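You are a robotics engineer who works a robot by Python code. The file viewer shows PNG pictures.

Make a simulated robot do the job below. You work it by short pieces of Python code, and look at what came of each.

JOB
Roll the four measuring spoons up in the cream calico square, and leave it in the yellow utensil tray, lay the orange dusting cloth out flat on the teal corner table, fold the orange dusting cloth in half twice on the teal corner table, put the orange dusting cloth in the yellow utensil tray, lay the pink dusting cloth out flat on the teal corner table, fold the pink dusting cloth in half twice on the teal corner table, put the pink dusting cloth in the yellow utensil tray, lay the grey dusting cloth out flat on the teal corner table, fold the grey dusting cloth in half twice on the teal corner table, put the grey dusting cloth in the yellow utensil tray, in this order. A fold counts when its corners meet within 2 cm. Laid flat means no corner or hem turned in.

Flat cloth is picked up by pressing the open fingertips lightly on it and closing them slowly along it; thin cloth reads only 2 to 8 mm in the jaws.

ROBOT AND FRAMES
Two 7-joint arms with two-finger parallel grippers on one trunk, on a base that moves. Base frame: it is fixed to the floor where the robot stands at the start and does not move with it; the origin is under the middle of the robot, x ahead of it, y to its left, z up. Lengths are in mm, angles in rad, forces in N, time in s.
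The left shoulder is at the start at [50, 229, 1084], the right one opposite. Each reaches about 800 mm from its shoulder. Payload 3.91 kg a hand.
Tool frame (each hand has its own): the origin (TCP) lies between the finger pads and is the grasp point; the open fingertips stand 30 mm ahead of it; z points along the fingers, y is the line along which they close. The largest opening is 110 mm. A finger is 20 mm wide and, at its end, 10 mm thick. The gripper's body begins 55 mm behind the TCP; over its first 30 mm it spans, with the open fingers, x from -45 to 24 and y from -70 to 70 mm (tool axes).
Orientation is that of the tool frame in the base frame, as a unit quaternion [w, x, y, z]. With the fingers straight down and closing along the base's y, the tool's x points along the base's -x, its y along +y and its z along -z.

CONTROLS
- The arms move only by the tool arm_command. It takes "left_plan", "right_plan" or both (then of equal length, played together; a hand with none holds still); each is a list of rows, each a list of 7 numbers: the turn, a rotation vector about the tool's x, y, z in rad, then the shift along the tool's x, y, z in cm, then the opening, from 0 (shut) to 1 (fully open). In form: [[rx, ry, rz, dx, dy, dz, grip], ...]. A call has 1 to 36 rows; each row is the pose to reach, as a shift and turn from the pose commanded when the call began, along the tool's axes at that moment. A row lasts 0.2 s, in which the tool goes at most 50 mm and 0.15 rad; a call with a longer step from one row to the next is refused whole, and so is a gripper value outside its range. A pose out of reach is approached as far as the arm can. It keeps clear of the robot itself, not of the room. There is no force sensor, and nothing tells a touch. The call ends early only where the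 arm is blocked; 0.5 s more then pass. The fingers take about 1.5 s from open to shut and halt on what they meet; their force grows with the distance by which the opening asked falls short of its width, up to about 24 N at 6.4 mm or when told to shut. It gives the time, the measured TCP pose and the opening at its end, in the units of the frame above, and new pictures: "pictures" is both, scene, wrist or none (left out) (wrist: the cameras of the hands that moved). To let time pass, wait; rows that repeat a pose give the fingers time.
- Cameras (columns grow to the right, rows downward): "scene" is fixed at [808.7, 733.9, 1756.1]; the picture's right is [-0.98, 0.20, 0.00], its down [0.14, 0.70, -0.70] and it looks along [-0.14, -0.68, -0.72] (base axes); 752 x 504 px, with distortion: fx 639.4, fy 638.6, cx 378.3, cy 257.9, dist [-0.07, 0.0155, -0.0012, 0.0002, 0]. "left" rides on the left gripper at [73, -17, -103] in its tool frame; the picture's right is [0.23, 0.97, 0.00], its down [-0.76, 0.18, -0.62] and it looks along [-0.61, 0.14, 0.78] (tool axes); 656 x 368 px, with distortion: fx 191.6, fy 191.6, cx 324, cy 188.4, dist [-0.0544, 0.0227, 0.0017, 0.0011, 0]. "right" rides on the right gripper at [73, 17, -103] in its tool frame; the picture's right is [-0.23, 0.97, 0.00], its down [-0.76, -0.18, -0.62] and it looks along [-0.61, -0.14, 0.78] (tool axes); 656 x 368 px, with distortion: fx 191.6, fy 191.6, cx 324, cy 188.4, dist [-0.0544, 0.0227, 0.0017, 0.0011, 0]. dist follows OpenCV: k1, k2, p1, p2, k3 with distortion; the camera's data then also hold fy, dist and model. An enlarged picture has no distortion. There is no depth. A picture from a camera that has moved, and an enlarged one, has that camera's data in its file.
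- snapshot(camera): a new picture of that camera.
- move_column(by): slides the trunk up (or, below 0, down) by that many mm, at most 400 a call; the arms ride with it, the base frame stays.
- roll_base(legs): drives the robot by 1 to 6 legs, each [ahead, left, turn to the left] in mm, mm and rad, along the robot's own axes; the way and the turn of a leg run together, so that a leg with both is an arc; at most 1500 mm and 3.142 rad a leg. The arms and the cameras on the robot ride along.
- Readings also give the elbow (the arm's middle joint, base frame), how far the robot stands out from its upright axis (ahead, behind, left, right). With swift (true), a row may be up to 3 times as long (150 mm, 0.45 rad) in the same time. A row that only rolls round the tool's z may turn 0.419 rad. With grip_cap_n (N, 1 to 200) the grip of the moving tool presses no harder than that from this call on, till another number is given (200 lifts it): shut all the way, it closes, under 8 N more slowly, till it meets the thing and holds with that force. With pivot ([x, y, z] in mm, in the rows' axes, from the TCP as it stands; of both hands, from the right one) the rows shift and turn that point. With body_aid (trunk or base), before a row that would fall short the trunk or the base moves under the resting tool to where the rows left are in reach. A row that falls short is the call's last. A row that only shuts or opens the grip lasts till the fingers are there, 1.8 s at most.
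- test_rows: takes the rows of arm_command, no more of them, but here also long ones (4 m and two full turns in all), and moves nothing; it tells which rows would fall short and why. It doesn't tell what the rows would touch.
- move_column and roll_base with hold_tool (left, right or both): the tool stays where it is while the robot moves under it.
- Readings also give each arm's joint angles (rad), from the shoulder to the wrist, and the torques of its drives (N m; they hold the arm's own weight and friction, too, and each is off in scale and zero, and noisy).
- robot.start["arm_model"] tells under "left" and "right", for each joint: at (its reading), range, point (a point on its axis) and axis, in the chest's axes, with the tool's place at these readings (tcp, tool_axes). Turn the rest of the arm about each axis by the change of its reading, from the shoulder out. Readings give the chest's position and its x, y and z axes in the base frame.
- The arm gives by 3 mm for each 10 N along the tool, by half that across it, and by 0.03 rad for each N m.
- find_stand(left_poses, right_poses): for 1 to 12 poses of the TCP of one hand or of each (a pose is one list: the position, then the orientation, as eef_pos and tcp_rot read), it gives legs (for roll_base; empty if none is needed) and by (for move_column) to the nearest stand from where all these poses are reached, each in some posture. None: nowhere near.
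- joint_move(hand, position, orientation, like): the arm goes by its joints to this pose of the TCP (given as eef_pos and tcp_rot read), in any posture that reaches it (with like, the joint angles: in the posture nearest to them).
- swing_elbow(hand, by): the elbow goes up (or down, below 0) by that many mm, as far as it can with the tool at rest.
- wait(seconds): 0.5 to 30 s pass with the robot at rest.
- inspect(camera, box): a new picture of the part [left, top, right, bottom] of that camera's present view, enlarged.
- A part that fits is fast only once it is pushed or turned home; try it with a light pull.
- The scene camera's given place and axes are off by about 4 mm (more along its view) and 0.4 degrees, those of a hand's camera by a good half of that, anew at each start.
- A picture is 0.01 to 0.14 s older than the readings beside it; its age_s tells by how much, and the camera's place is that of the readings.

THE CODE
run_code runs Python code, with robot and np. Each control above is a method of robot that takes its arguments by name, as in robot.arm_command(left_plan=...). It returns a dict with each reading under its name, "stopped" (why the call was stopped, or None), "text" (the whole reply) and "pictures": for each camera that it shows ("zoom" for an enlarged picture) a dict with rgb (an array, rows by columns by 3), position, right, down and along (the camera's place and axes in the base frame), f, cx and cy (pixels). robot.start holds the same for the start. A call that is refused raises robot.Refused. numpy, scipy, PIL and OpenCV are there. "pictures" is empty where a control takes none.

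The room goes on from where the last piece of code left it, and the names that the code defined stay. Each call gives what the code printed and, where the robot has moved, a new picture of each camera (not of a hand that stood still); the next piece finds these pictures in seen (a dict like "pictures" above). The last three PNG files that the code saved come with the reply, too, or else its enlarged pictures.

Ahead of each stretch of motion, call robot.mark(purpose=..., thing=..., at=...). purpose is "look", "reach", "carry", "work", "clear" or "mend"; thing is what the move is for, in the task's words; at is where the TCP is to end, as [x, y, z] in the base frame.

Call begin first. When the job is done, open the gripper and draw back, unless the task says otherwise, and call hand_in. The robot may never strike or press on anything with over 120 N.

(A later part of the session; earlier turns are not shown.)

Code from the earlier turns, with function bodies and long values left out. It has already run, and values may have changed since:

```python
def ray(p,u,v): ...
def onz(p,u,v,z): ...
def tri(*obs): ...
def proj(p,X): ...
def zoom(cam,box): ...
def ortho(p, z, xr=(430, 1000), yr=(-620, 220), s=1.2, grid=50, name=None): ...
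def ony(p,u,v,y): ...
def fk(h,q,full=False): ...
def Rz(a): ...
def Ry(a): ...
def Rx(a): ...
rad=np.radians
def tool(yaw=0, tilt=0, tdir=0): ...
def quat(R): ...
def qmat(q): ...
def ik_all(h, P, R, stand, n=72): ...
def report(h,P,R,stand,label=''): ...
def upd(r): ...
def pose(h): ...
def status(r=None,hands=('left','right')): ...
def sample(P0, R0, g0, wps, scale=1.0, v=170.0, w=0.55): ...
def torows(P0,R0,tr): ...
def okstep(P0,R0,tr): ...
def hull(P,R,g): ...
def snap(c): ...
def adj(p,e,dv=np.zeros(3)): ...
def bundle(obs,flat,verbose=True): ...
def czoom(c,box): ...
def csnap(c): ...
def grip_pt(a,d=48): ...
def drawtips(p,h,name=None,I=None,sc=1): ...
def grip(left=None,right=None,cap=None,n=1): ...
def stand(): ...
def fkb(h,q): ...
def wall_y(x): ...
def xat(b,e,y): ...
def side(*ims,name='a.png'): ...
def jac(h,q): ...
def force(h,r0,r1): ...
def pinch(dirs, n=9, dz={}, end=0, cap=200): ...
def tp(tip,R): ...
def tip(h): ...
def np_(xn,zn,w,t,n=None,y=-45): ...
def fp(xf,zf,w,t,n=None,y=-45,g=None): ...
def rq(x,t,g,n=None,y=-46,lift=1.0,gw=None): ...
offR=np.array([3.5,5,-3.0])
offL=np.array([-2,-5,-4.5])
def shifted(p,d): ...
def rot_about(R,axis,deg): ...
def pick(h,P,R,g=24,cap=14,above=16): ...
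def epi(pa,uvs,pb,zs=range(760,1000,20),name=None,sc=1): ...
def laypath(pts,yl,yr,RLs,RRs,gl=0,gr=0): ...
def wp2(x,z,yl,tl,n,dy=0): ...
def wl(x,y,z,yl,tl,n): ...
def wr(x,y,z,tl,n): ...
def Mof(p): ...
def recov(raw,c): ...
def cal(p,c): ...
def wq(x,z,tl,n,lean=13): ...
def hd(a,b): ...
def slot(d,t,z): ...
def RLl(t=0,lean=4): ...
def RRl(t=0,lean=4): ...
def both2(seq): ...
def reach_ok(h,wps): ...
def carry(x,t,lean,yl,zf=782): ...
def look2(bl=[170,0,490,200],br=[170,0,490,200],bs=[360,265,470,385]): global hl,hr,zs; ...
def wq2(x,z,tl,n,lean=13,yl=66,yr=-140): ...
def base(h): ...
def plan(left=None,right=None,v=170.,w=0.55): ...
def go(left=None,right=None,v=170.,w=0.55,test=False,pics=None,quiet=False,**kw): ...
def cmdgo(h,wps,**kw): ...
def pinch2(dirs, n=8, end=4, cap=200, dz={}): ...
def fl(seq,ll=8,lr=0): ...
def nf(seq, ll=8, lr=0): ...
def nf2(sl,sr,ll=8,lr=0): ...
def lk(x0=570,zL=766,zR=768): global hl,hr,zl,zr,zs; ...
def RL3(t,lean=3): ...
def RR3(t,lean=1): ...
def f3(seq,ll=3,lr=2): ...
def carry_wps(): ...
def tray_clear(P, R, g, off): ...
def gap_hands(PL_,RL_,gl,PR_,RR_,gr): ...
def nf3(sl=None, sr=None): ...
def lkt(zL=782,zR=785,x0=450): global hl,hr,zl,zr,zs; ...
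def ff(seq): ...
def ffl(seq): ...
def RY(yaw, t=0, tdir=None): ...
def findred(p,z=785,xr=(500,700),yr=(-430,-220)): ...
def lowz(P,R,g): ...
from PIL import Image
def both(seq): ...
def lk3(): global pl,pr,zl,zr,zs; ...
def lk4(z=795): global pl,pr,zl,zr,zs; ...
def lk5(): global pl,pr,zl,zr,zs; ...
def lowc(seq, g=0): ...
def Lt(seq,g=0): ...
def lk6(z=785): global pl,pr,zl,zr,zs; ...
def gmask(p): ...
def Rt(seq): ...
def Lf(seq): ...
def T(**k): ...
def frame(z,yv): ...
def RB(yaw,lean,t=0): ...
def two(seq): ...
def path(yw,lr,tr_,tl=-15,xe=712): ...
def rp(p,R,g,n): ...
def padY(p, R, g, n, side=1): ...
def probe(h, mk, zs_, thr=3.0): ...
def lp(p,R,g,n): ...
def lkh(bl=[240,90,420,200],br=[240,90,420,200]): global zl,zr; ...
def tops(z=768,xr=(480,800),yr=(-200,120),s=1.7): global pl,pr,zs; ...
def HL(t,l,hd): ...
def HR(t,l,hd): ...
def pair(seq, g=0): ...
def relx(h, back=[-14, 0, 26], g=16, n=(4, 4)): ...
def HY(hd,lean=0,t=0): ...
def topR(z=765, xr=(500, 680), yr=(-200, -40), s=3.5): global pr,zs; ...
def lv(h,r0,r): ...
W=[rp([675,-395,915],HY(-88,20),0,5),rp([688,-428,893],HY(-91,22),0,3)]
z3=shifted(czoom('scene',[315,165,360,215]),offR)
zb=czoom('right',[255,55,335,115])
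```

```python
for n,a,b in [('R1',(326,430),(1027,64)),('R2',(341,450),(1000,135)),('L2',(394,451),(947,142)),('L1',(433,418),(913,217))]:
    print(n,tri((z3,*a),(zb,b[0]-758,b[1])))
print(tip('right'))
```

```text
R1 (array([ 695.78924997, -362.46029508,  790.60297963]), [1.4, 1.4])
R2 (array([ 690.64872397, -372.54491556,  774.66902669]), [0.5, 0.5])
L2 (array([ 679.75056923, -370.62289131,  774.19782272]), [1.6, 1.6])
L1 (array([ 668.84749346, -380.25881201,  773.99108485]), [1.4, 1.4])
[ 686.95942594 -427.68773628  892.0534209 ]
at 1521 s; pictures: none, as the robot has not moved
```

```python
R=HY(-91,22)
W=[rp([700,-428,915],R,0,3),rp([735,-428,920],R,0,3),rp([730,-428,903],R,0,2),rp([708,-428,882],R,0,3),rp([676,-428,856],R,0,3),rp([640,-428,828],HY(-91,25),0,4)]
print(T(right=W));r=go(right=W,grip_cap_n=12)
z3=czoom('scene',[305,140,405,230]);zb=czoom('right',[220,30,460,200]);side(zb['rgb'],z3['rgb'],name='b.png')
```

```text
True
t 1524.9 stopped: None
  right [627.0, -426.0, 854.3] z [ 0.42 -0.01 -0.91] x [ 0.02  1.   -0.  ] w 4.6 elb [ 253. -455. 1083.] q [ 1.66  1.5  -1.84  1.71 -1.69  0.96 -1.34]
at 1525 s; pictures: scene, right, b.png
```

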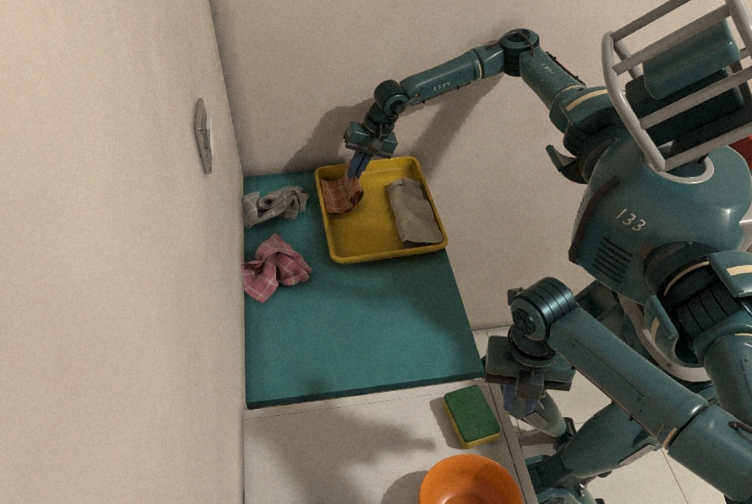

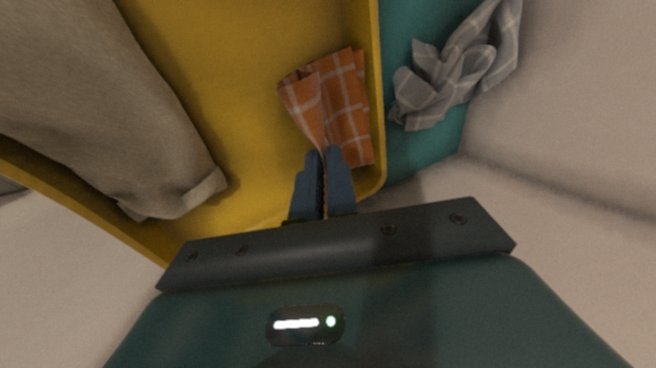

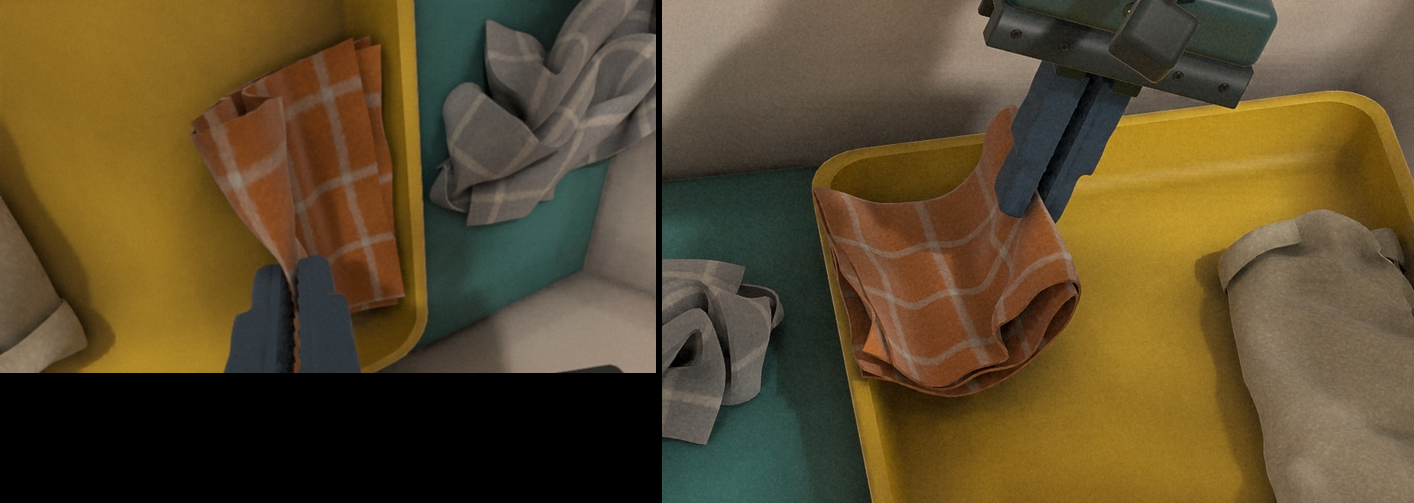

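```python
W=[rp([610,-428,805],HY(-91,27),0,3),rp([590,-428,788],HY(-91,28),0,3),rp([584,-428,780],HY(-91,28),0,2)]
print(T(right=W));r=go(right=W,grip_cap_n=12)
z3=czoom('scene',[310,150,410,230]);zb=czoom('right',[220,30,460,200]);side(zb['rgb'],z3['rgb'],name='b.png')
topR(772,(520,760),(-540,-320),2.6)
```

```text
True
t 1527.5 stopped: None
  right [569.4, -426.6, 806.7] z [ 0.46 -0.01 -0.89] x [0.02 1.   0.  ] w 4.6 elb [ 200. -455. 1078.] q [ 1.55  1.67 -1.91  1.87 -1.81  0.76 -1.3 ]
at 1527 s; pictures: scene, right, b.png, a.png
```

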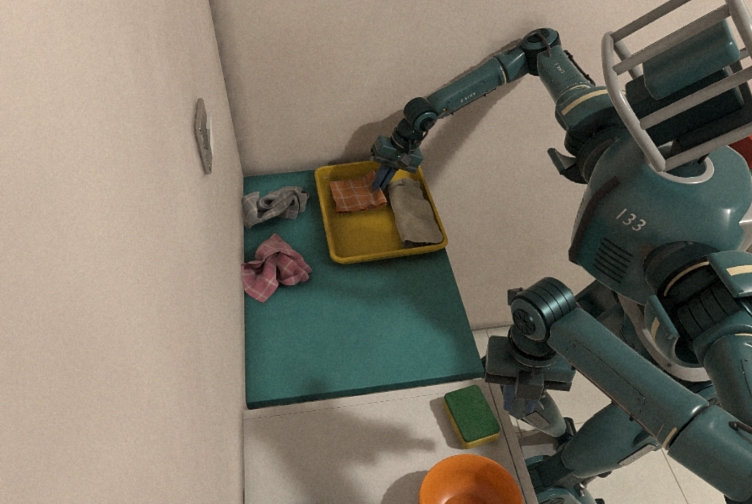

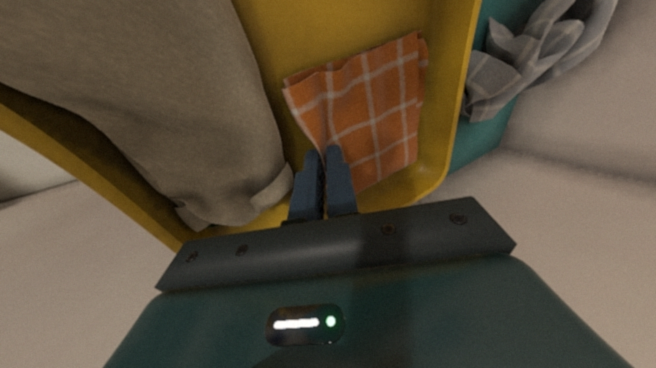

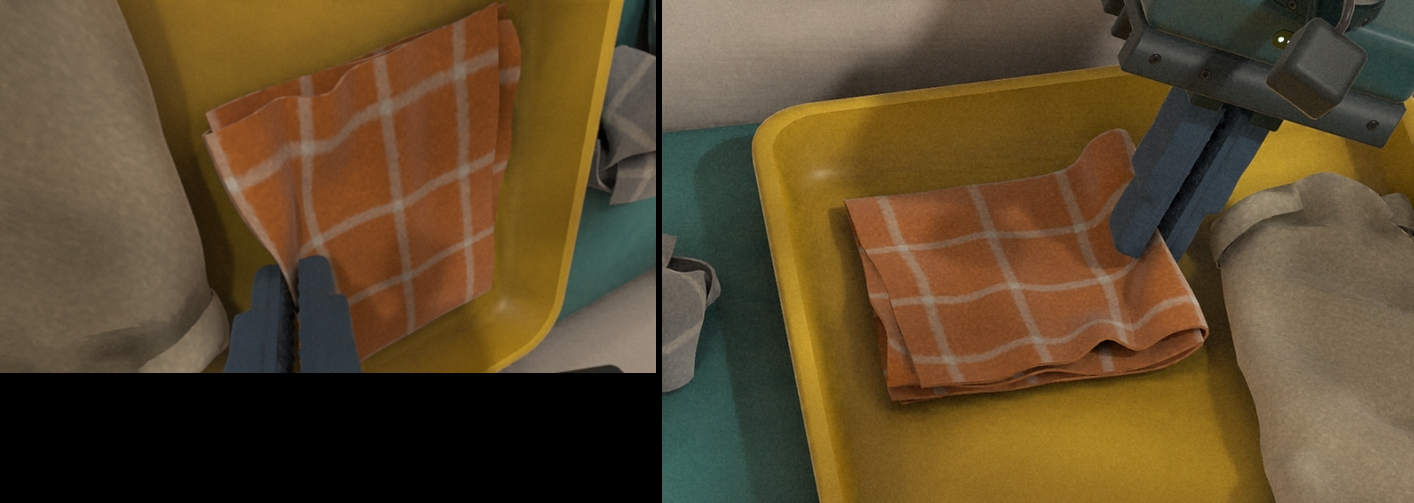

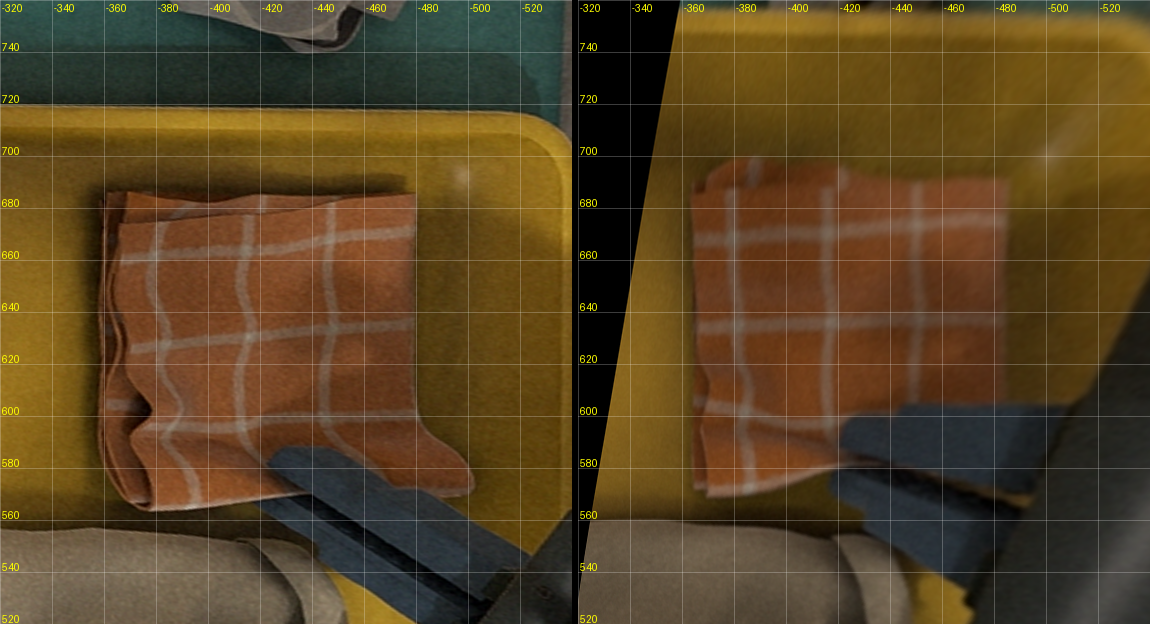

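```python
robot.mark(purpose='clear',thing='orange dusting cloth',at=[660,-330,930])
W=relx('right',back=[-10,0,30],g=18,n=(4,4))+[rp([620,-390,870],HY(-91,20),24,4),rp([690,-310,905],HY(-85,18),30,5)]
print(T(right=W));r=go(right=W,grip_cap_n=200)
z3=shifted(czoom('scene',[320,165,400,225]),offR);zb=czoom('right',[300,20,500,170]);side(zb['rgb'],z3['rgb'],name='b.png')
topR(772,(520,760),(-540,-320),2.6)
```

```text
True
t 1531.4 stopped: None
  right [680.3, -310.2, 933.3] z [ 0.31  0.03 -0.95] x [-0.09  1.    0.01] w 29.7 elb [ 345. -432. 1109.] q [ 1.77  1.19 -1.73  1.7  -1.61  1.29 -1.18]
at 1531 s; pictures: scene, right, b.png, a.png
```

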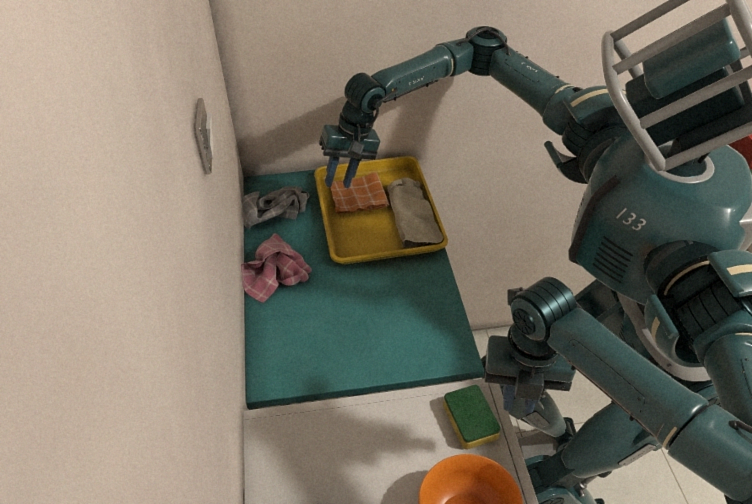

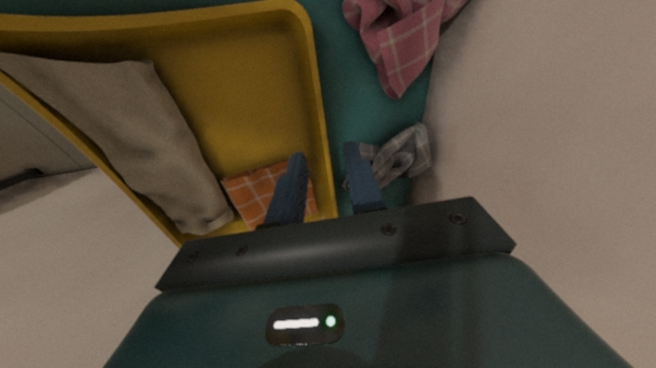

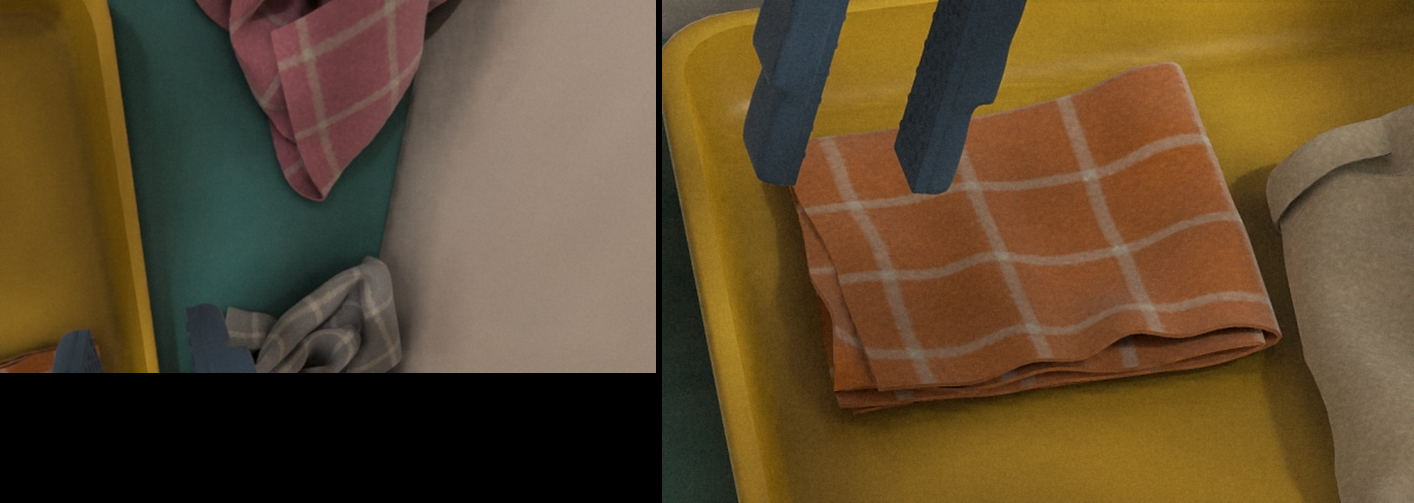

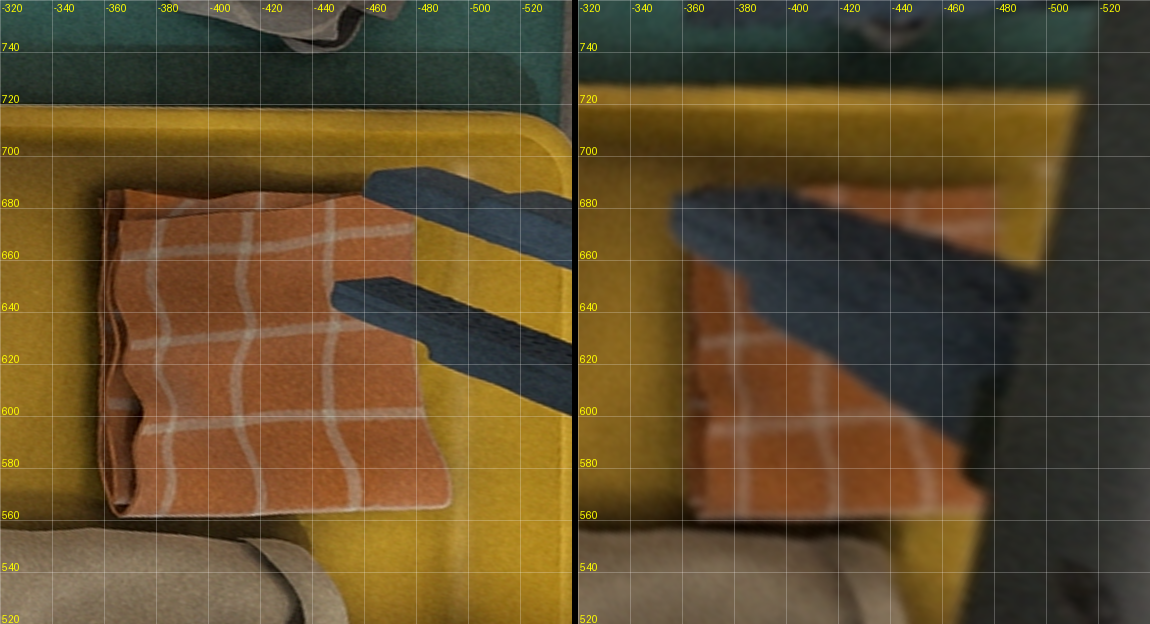

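```python
zp=shifted(czoom('scene',[232,225,322,310]),offR);zq=czoom('right',[335,0,480,105]);side(zp['rgb'],zq['rgb'],name='b.png')
side(ortho(zp,780,(740,940),(-350,-110),3,grid=20),ortho(csnap('right'),780,(740,940),(-350,-110),3,grid=20),name='a.png')
```

```text
at 1531 s; pictures: b.png, a.png
```

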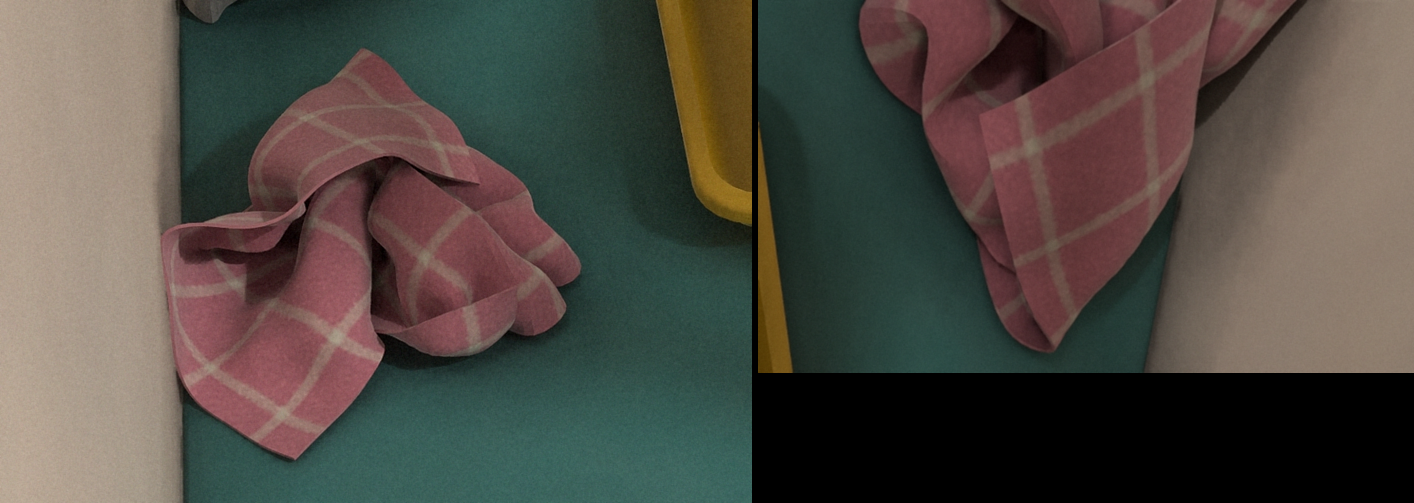

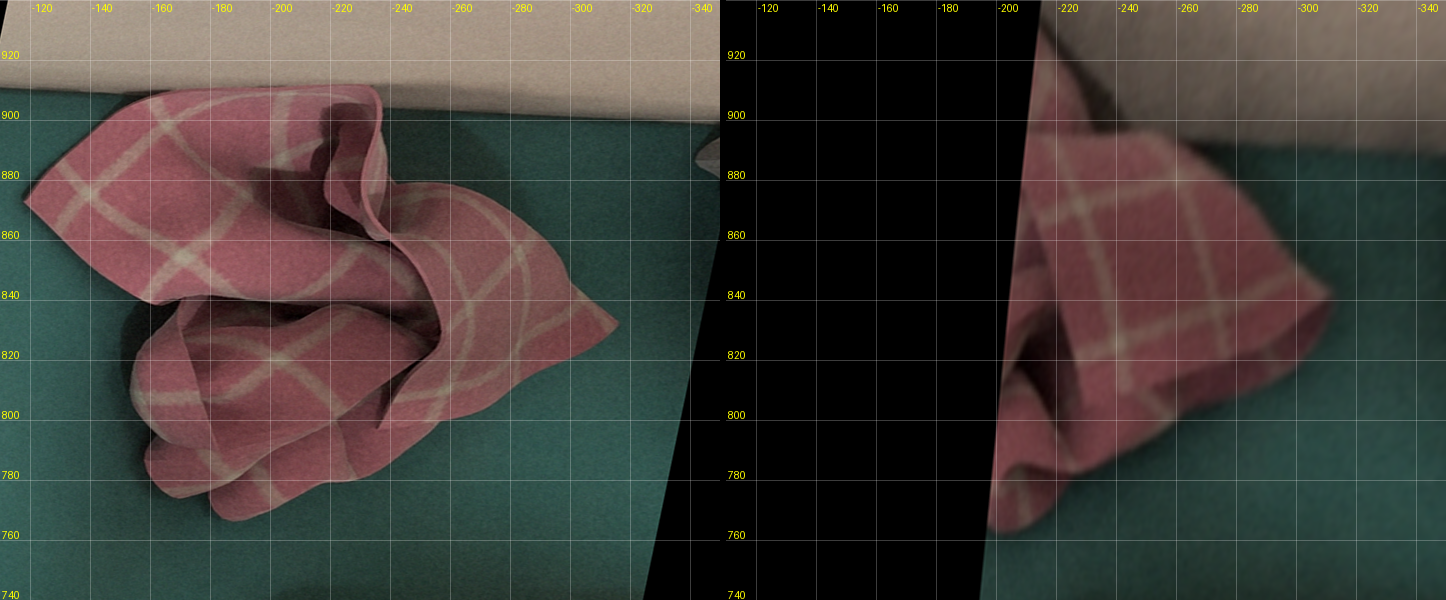

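```python
A=onz(zp,295,458,765);print('A',A)
for uv in [(285,415),(205,371),(338,337),(382,355),(178,372)]: print(uv,np.round(onz(zp,*uv,766)))
print('B',tri((zp,480,182),(zq,981-758,113)),tri((zp,443,148),(zq,1032-758,146)))
print('wall',np.round(onz(zp,183,480,765)),np.round(onz(zp,180,100,765)))
for t in (10,15,20,25):
    print(t,T(right=[rp([800,-200,880],HY(-40,0,t),34,6),rp([866,-148,800],HY(0,0,t),34,6),rp([866,-148,766],HY(0,0,t),34,3)]))
```

```text
A [ 873.71915538 -131.56858762  765.        ]
(285, 415) [ 876. -151.  766.]
(205, 371) [ 901. -177.  766.]
(338, 337) [ 854. -184.  766.]
(382, 355) [ 840. -172.  766.]
(178, 372) [ 911. -179.  766.]
B (array([ 798.41150004, -228.6999877 ,  789.39483104]), [1.9, 1.9]) (array([ 810.35059522, -239.34957   ,  799.74906301]), [3.0, 3.0])
wall [ 912. -129.  765.] [ 902. -318.  765.]
10 True
15 True
20 True
25 True
at 1531 s; pictures: scene
```

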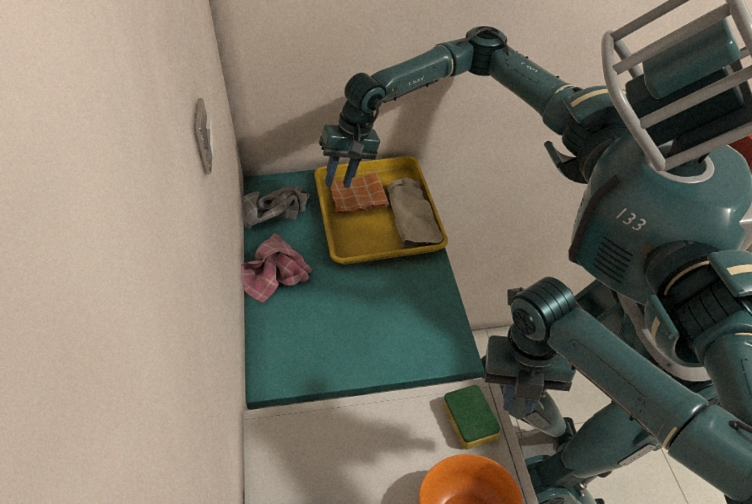

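```python
robot.mark(purpose='reach',thing='pink dusting cloth',at=[870,-144,797])
Rp=HY(0,-2.5,15)
W=[rp([790,-215,885],HY(-40,0,15),32,6),rp([862,-148,825],Rp,32,6),rp([872,-144,800],Rp,32,2)]
go(right=W,test=True);r=go(right=W,grip_cap_n=200)
zq=czoom('right',[270,90,390,180]);zp2=shifted(czoom('scene',[235,255,295,315]),offR);side(zq['rgb'],zp2['rgb'],name='b.png')
side(ortho(zp,765,(820,930),(-200,-100),5,grid=10),ortho(csnap('right'),765,(820,930),(-200,-100),5,grid=10),name='a.png')
```

```text
right rows 17 min tip z 796 body z 873 max x 894 y -359..-67
every row is in reach
t 1535.4 stopped: None
  right [863.7, -141.8, 828.5] z [ 0.25 -0.05 -0.97] x [-0.97  0.   -0.25] w 31.7 elb [ 528. -208. 1059.] q [ 1.5   0.22 -1.74  0.59 -1.59  1.18 -2.77]
at 1535 s; pictures: scene, right, b.png, a.png
```

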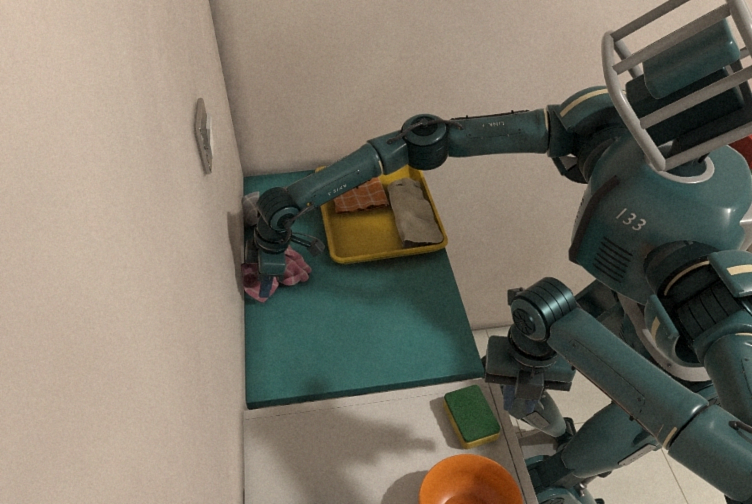

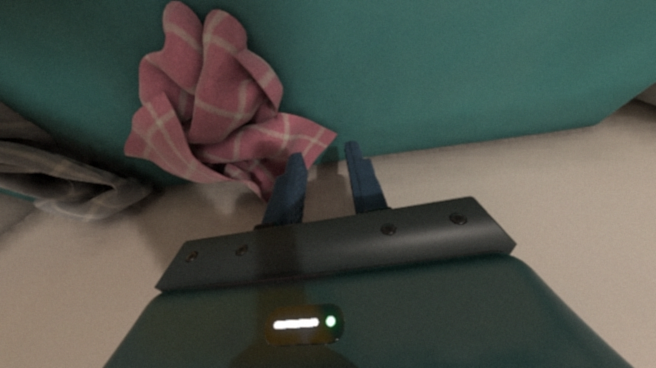

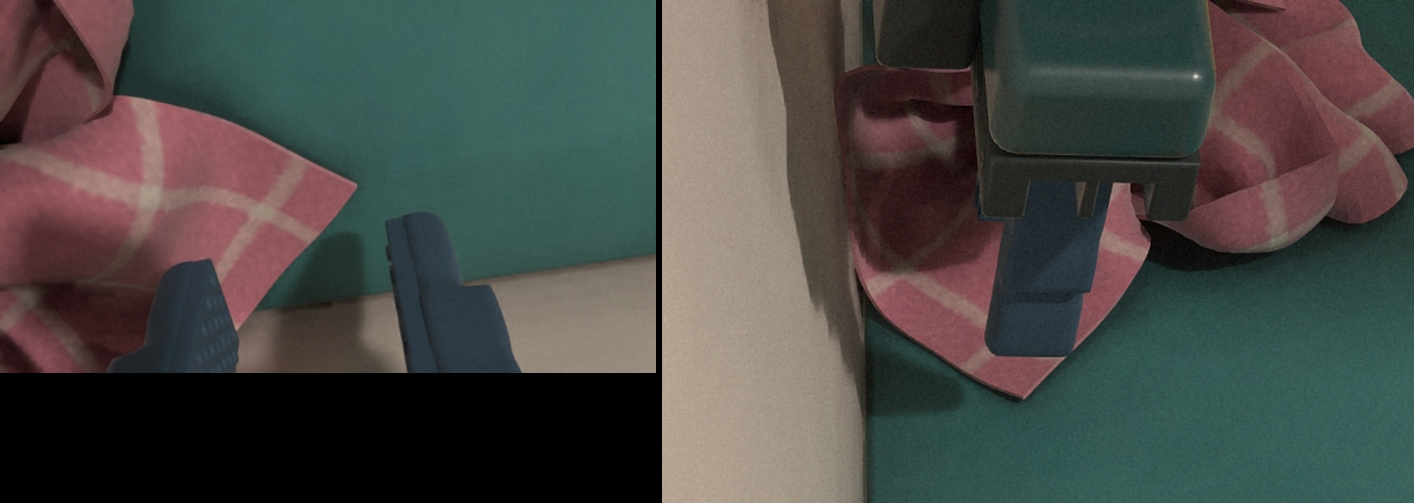

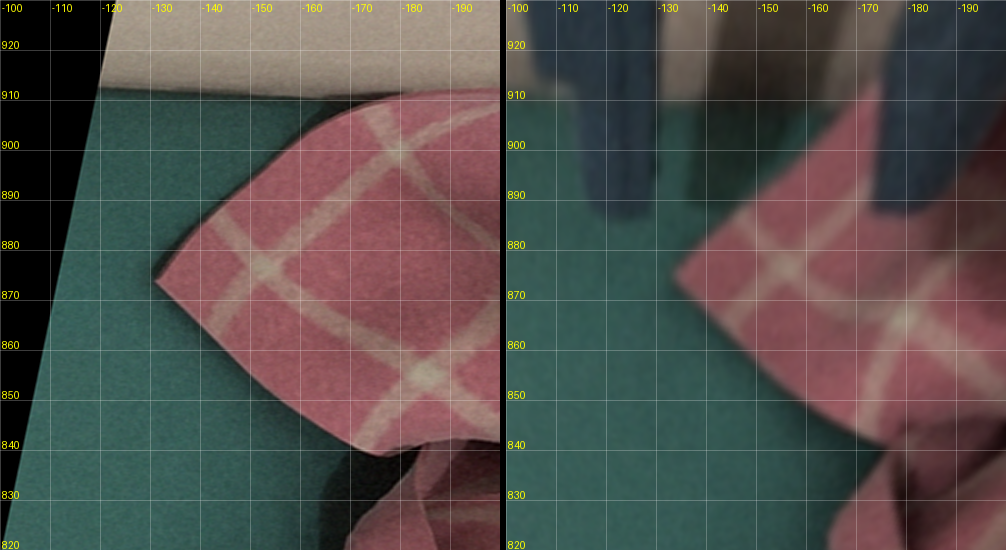

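```python
Rp=HY(0,-2.5,20)
r0=go(right=[rp([880,-147,776],Rp,32,4)],grip_cap_n=200,quiet=True)
z=probe('right',lambda z:rp([880,-147,z],Rp,32,2),[766,764,762,760],thr=6)
r1=robot.wait(seconds=0.5) if False else None
za=czoom('right',[270,100,390,190])
W=[padY([880,-160,z],HY(0,-3,20),16,5,-1)]
r2=go(right=W,grip_cap_n=200,quiet=True);lv('right',r0,r2)
zb=czoom('right',[270,100,390,190]);side(za['rgb'],zb['rgb'],name='b.png')
```

```text
[(766, np.float64(-0.0), np.float64(2.0)), (764, np.float64(6.7), np.float64(4.0))]
  lean -2.90 centre z 768.22  +y finger 767.70  -y finger 768.75  F 9.6
at 1539 s; pictures: scene, right, b.png
```

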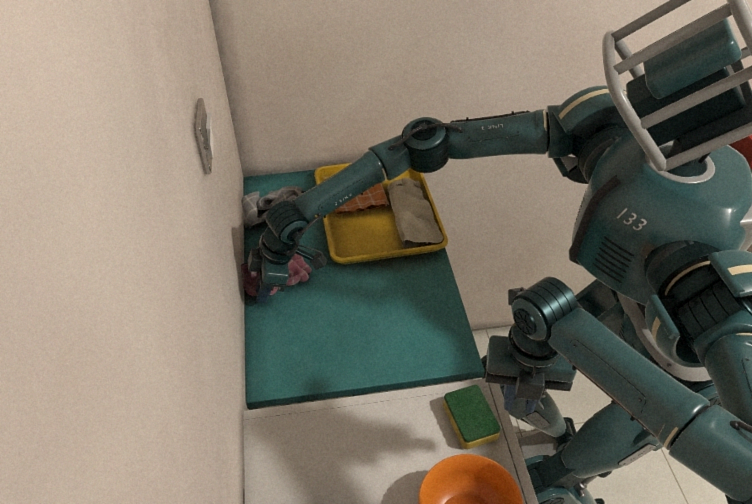

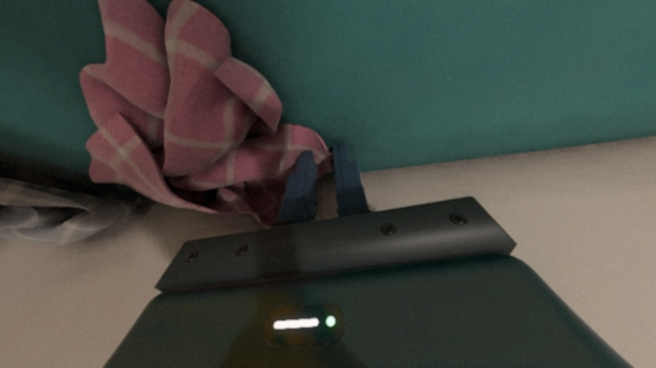

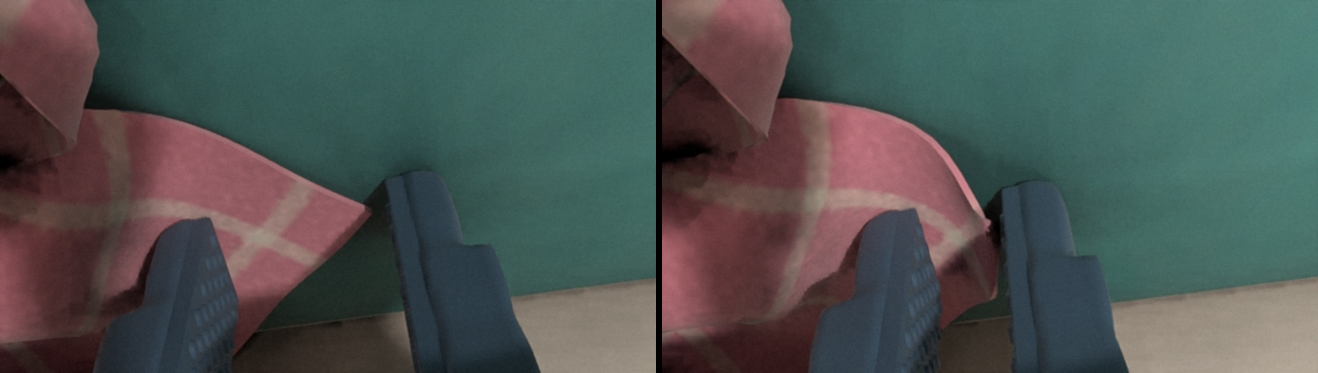

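```python
r2=go(right=[padY([880,-160,z],HY(0,-3.5,20),4,4,-1)],grip_cap_n=200,quiet=True)
r=pinch2({'right':[0,0,0]},n=2,end=0,cap=10)
robot.mark(purpose='carry',thing='pink dusting cloth',at=[640,-70,1130])
r=go(right=[rp([872,-158,800],HY(0,0,20),0,4)],grip_cap_n=10)
zb=czoom('right',[270,100,390,190]);zp2=czoom('scene',[232,240,312,310]);side(zb['rgb'],zp2['rgb'],name='b.png')
```

```text
t 1541.5 stopped: None
  right [870.2, -155.9, 796.6] z [ 0.34 -0.06 -0.94] x [-0.94 -0.   -0.34] w 2.3 elb [ 523. -223. 1043.] q [ 1.44  0.27 -1.77  0.65 -1.66  1.03 -2.72]
t 1542.7 stopped: None
  right [861.2, -157.6, 828.1] z [ 0.34  0.   -0.94] x [-0.94  0.   -0.34] w 2.3 elb [ 516. -252. 1061.] q [ 1.5   0.37 -1.74  0.81 -1.63  1.06 -2.69]
at 1543 s; pictures: scene, right, b.png
```

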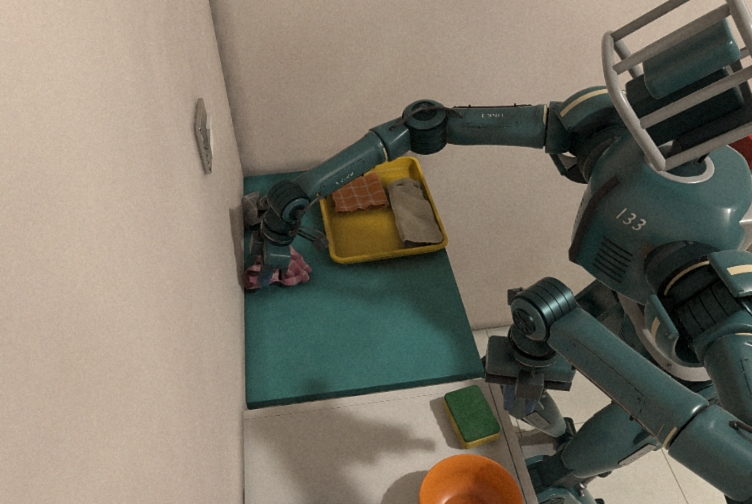

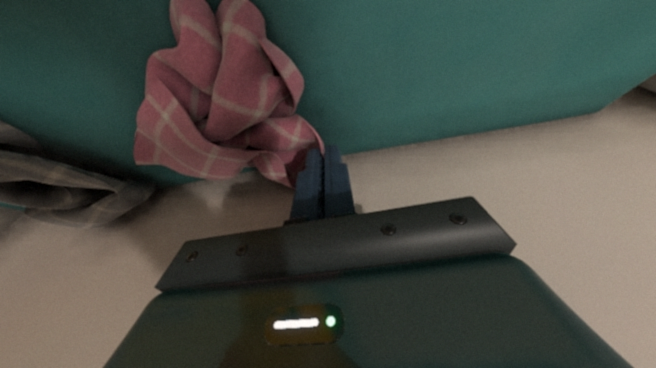

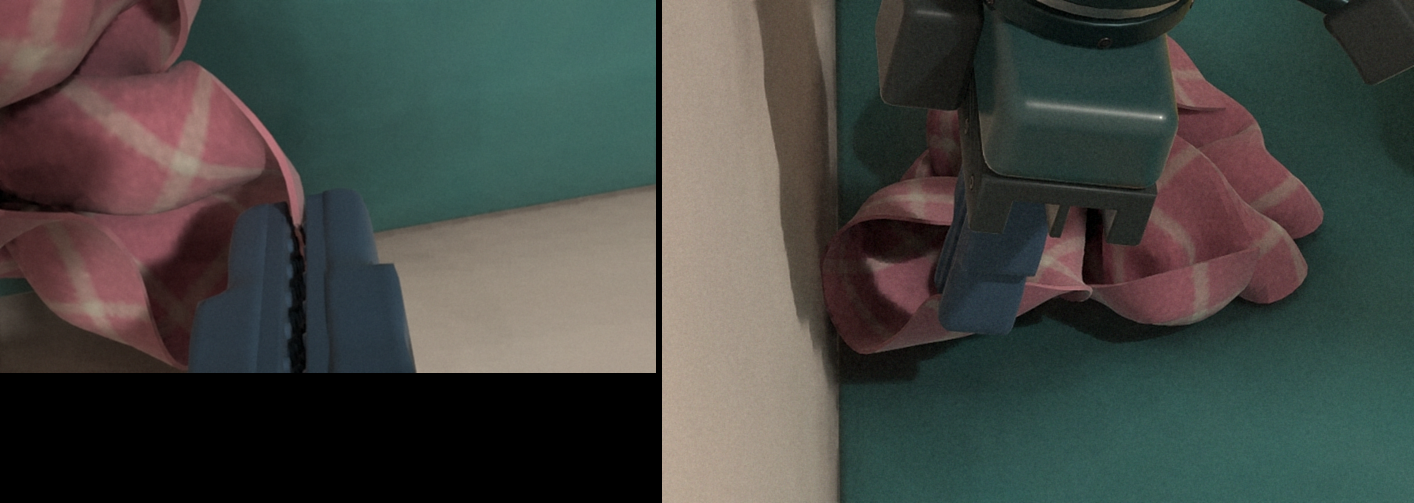

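```python
print(np.round(RLl(0,65),2),np.round(RRl(0,20),2))
WR=[rp([835,-135,900],HY(-10,0,20),0,5),rp([780,-95,1030],RB(-50,0,22),0,6),rp([700,-75,1130],RB(-85,0,25),0,6),rp([650,-70,1150],RRl(25,0),0,4)]
print(go(right=WR,test=True))
for t in (0,15,25):
  for l in (60,70):
    WL=[lp([580,230,980],RLl(t,35),30,9),lp([640,150,945],RLl(t,l),40,12)]
    print(t,l,T(left=WL))
```

```text
[[-0.02 -1.   -0.05]
 [-0.42  0.06 -0.9 ]
 [ 0.91 -0.   -0.42]] [[ 0.05  1.    0.02]
 [ 0.94 -0.06  0.34]
 [ 0.34 -0.   -0.94]]
right rows 21 min tip z 808 body z 883 max x 882 y -225..28
every row is in reach
True
0 60 True
0 70 True
15 60 True
15 70 True
25 60 True
25 70 True
at 1543 s; pictures: scene
```

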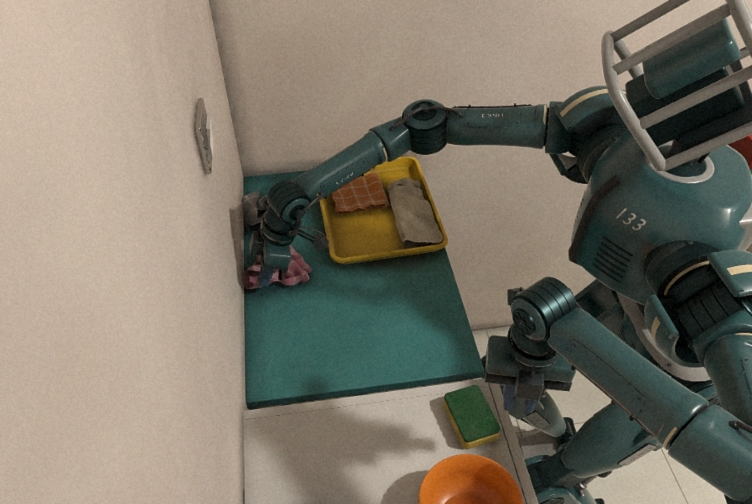

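```python
for fin in (RRl(0,25),RRl(8,25),RRl(15,25)):
    WR=[rp([835,-135,900],HY(-10,0,20),0,5),rp([780,-95,1030],RB(-50,8,18),0,6),rp([705,-75,1125],RB(-85,18,14),0,6),rp([650,-70,1140],fin,0,4)]
    WL=[lp([580,235,975],RLl(5,35),30,9),lp([635,160,945],RLl(5,68),40,12)]
    ok=T(left=WL,right=WR);print(ok)
    if ok: break
go(left=WL,right=WR,test=True)
if ok:
    r=go(left=WL,right=WR,grip_cap_n=10)
    zl=czoom('left',[180,0,480,200]);zs=czoom('scene',[270,130,450,330]);side(zl['rgb'],zs['rgb'],name='b.png')
```

```text
True
left rows 21 min tip z 933 body z 929 max x 712 y 155..374
right rows 21 min tip z 808 body z 883 max x 882 y -225..-9
every row is in reach
t 1547.6 stopped: None
  left [635.6, 187.4, 955.8] z [-0.02 -0.93 -0.38] x [-0.1  -0.37  0.92] w 39.8 elb [ 424.  566. 1081.] q [ 1.57  1.06 -1.76  1.83 -0.42  0.77 -1.52]
  right [649.6, -82.5, 1167.7] z [ 0.02  0.42 -0.91] x [0.05 0.9  0.42] w 2.3 elb [ 441. -336. 1204.] q [ 2.05  0.68 -1.47  1.4  -0.95  1.69 -0.66]
at 1548 s; pictures: scene, right, left, b.png
```

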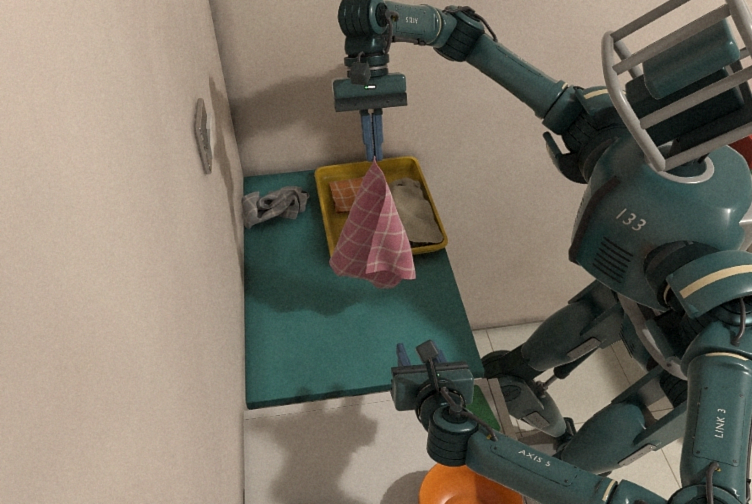

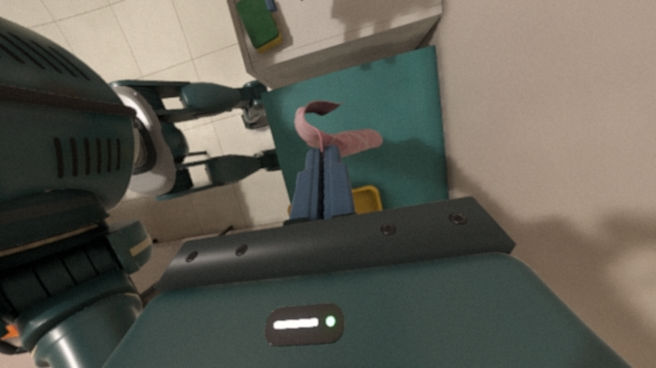

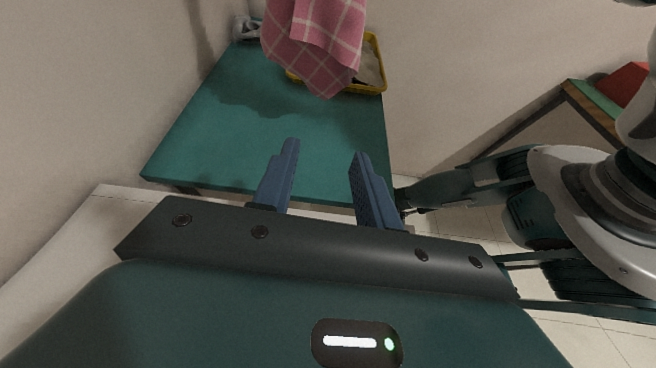

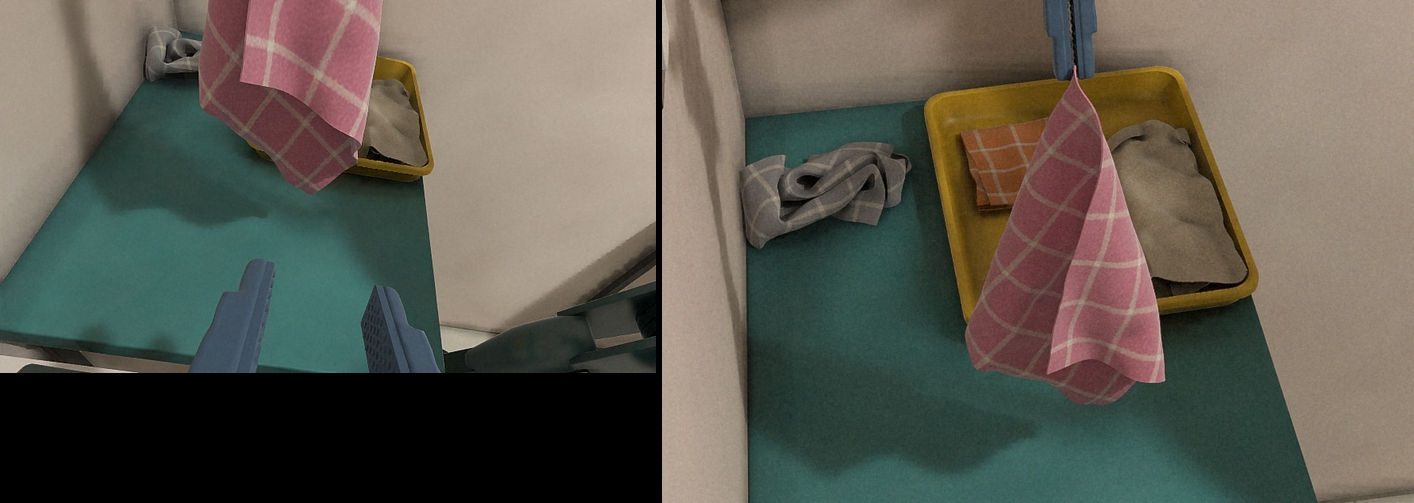

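```python
zr=czoom('right',[270,85,410,175]);Image.fromarray(zr['rgb']).save('c.png')
zsS=shifted(zs,offL)
def t2(a,b): return tri((zl,*a),(zsS,b[0]-662,b[1]))
print('D',t2((240,82),(1047,373)));print('cross',t2((272,46),(1072,337)));print('cross2',t2((318,77),(1120,350)));print('nose',t2((358,143),(1164,381)))
print('C',t2((312,193),(1090,403)));print('far lobe',t2((202,107),(972,368)))
```

```text
D (array([685.75399338,   3.8881959 , 950.04683295]), [1.1, 1.1])
cross (array([666.49161276, -10.57971672, 965.8254394 ]), [2.3, 2.3])
cross2 (array([636.36639017,   1.43820353, 958.9301793 ]), [2.9, 2.9])
nose (array([604.13788152,   4.29181014, 924.47246874]), [1.8, 1.8])
C (array([632.81820944, -84.04659924, 813.85523094]), [4.4, 4.4])
far lobe (array([729.28659185, -58.95310253, 899.07622103]), [0.1, 0.1])
at 1551 s; pictures: c.png
```

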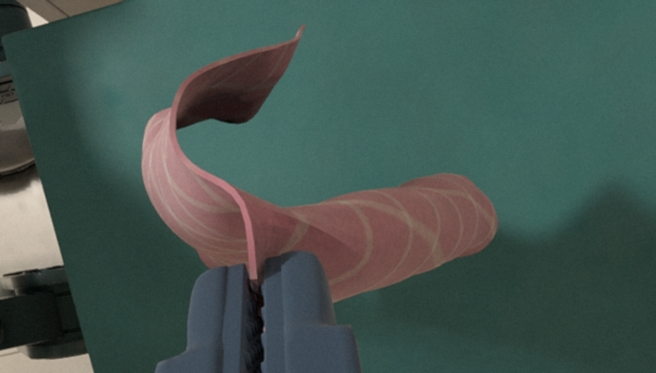

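```python
robot.mark(purpose='reach',thing='pink dusting cloth',at=[610,0,950])
def LH(hd,el,roll=0):
    # left hand pointing along heading hd, el degrees below level, closing level, camera on top
    z=np.array([np.cos(rad(hd))*np.cos(rad(el)),np.sin(rad(hd))*np.cos(rad(el)),-np.sin(rad(el))])
    R=frame(z,[np.sin(rad(hd)),-np.cos(rad(hd)),0]);return rot_about(R,z,roll)
print(np.round(LH(-93.3,25),2))
for t in (0,8,15):
    WR=[rp([668,-70,1138],RB(-45,12,t/2),0,8),rp([682,-70,1135],RB(2,0,t),0,8)]
    WL=[lp([600,125,950],LH(-82,15),40,14)]
    ok=T(left=WL,right=WR);print(t,ok)
    if ok: break
if ok:
    r=go(left=WL,right=WR,grip_cap_n=10);robot.wait(seconds=1.5)
    zl=czoom('left',[200,0,460,170]);zs=czoom('scene',[290,150,440,310]);zr=czoom('right',[240,60,420,190]);side(zl['rgb'],zs['rgb'],name='b.png');Image.fromarray(zr['rgb']).save('c.png')
```

```text
[[-0.02 -1.   -0.05]
 [-0.42  0.06 -0.9 ]
 [ 0.91 -0.   -0.42]]
0 True
t 1555.0 stopped: None
  left [596.5, 153.9, 958.1] z [ 0.13 -0.96 -0.26] x [ 0.04 -0.26  0.96] w 39.8 elb [ 405.  577. 1070.] q [ 1.5   1.13 -1.75  2.1  -0.37  0.4  -1.44]
  right [682.7, -69.6, 1165.2] z [-0. -0. -1.] x [-1.   -0.03  0.  ] w 2.1 elb [ 466. -250. 1252.] q [ 2.18  0.37 -1.7   1.13 -1.09  1.89 -2.42]
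at 1557 s; pictures: scene, right, left, b.png, c.png
```

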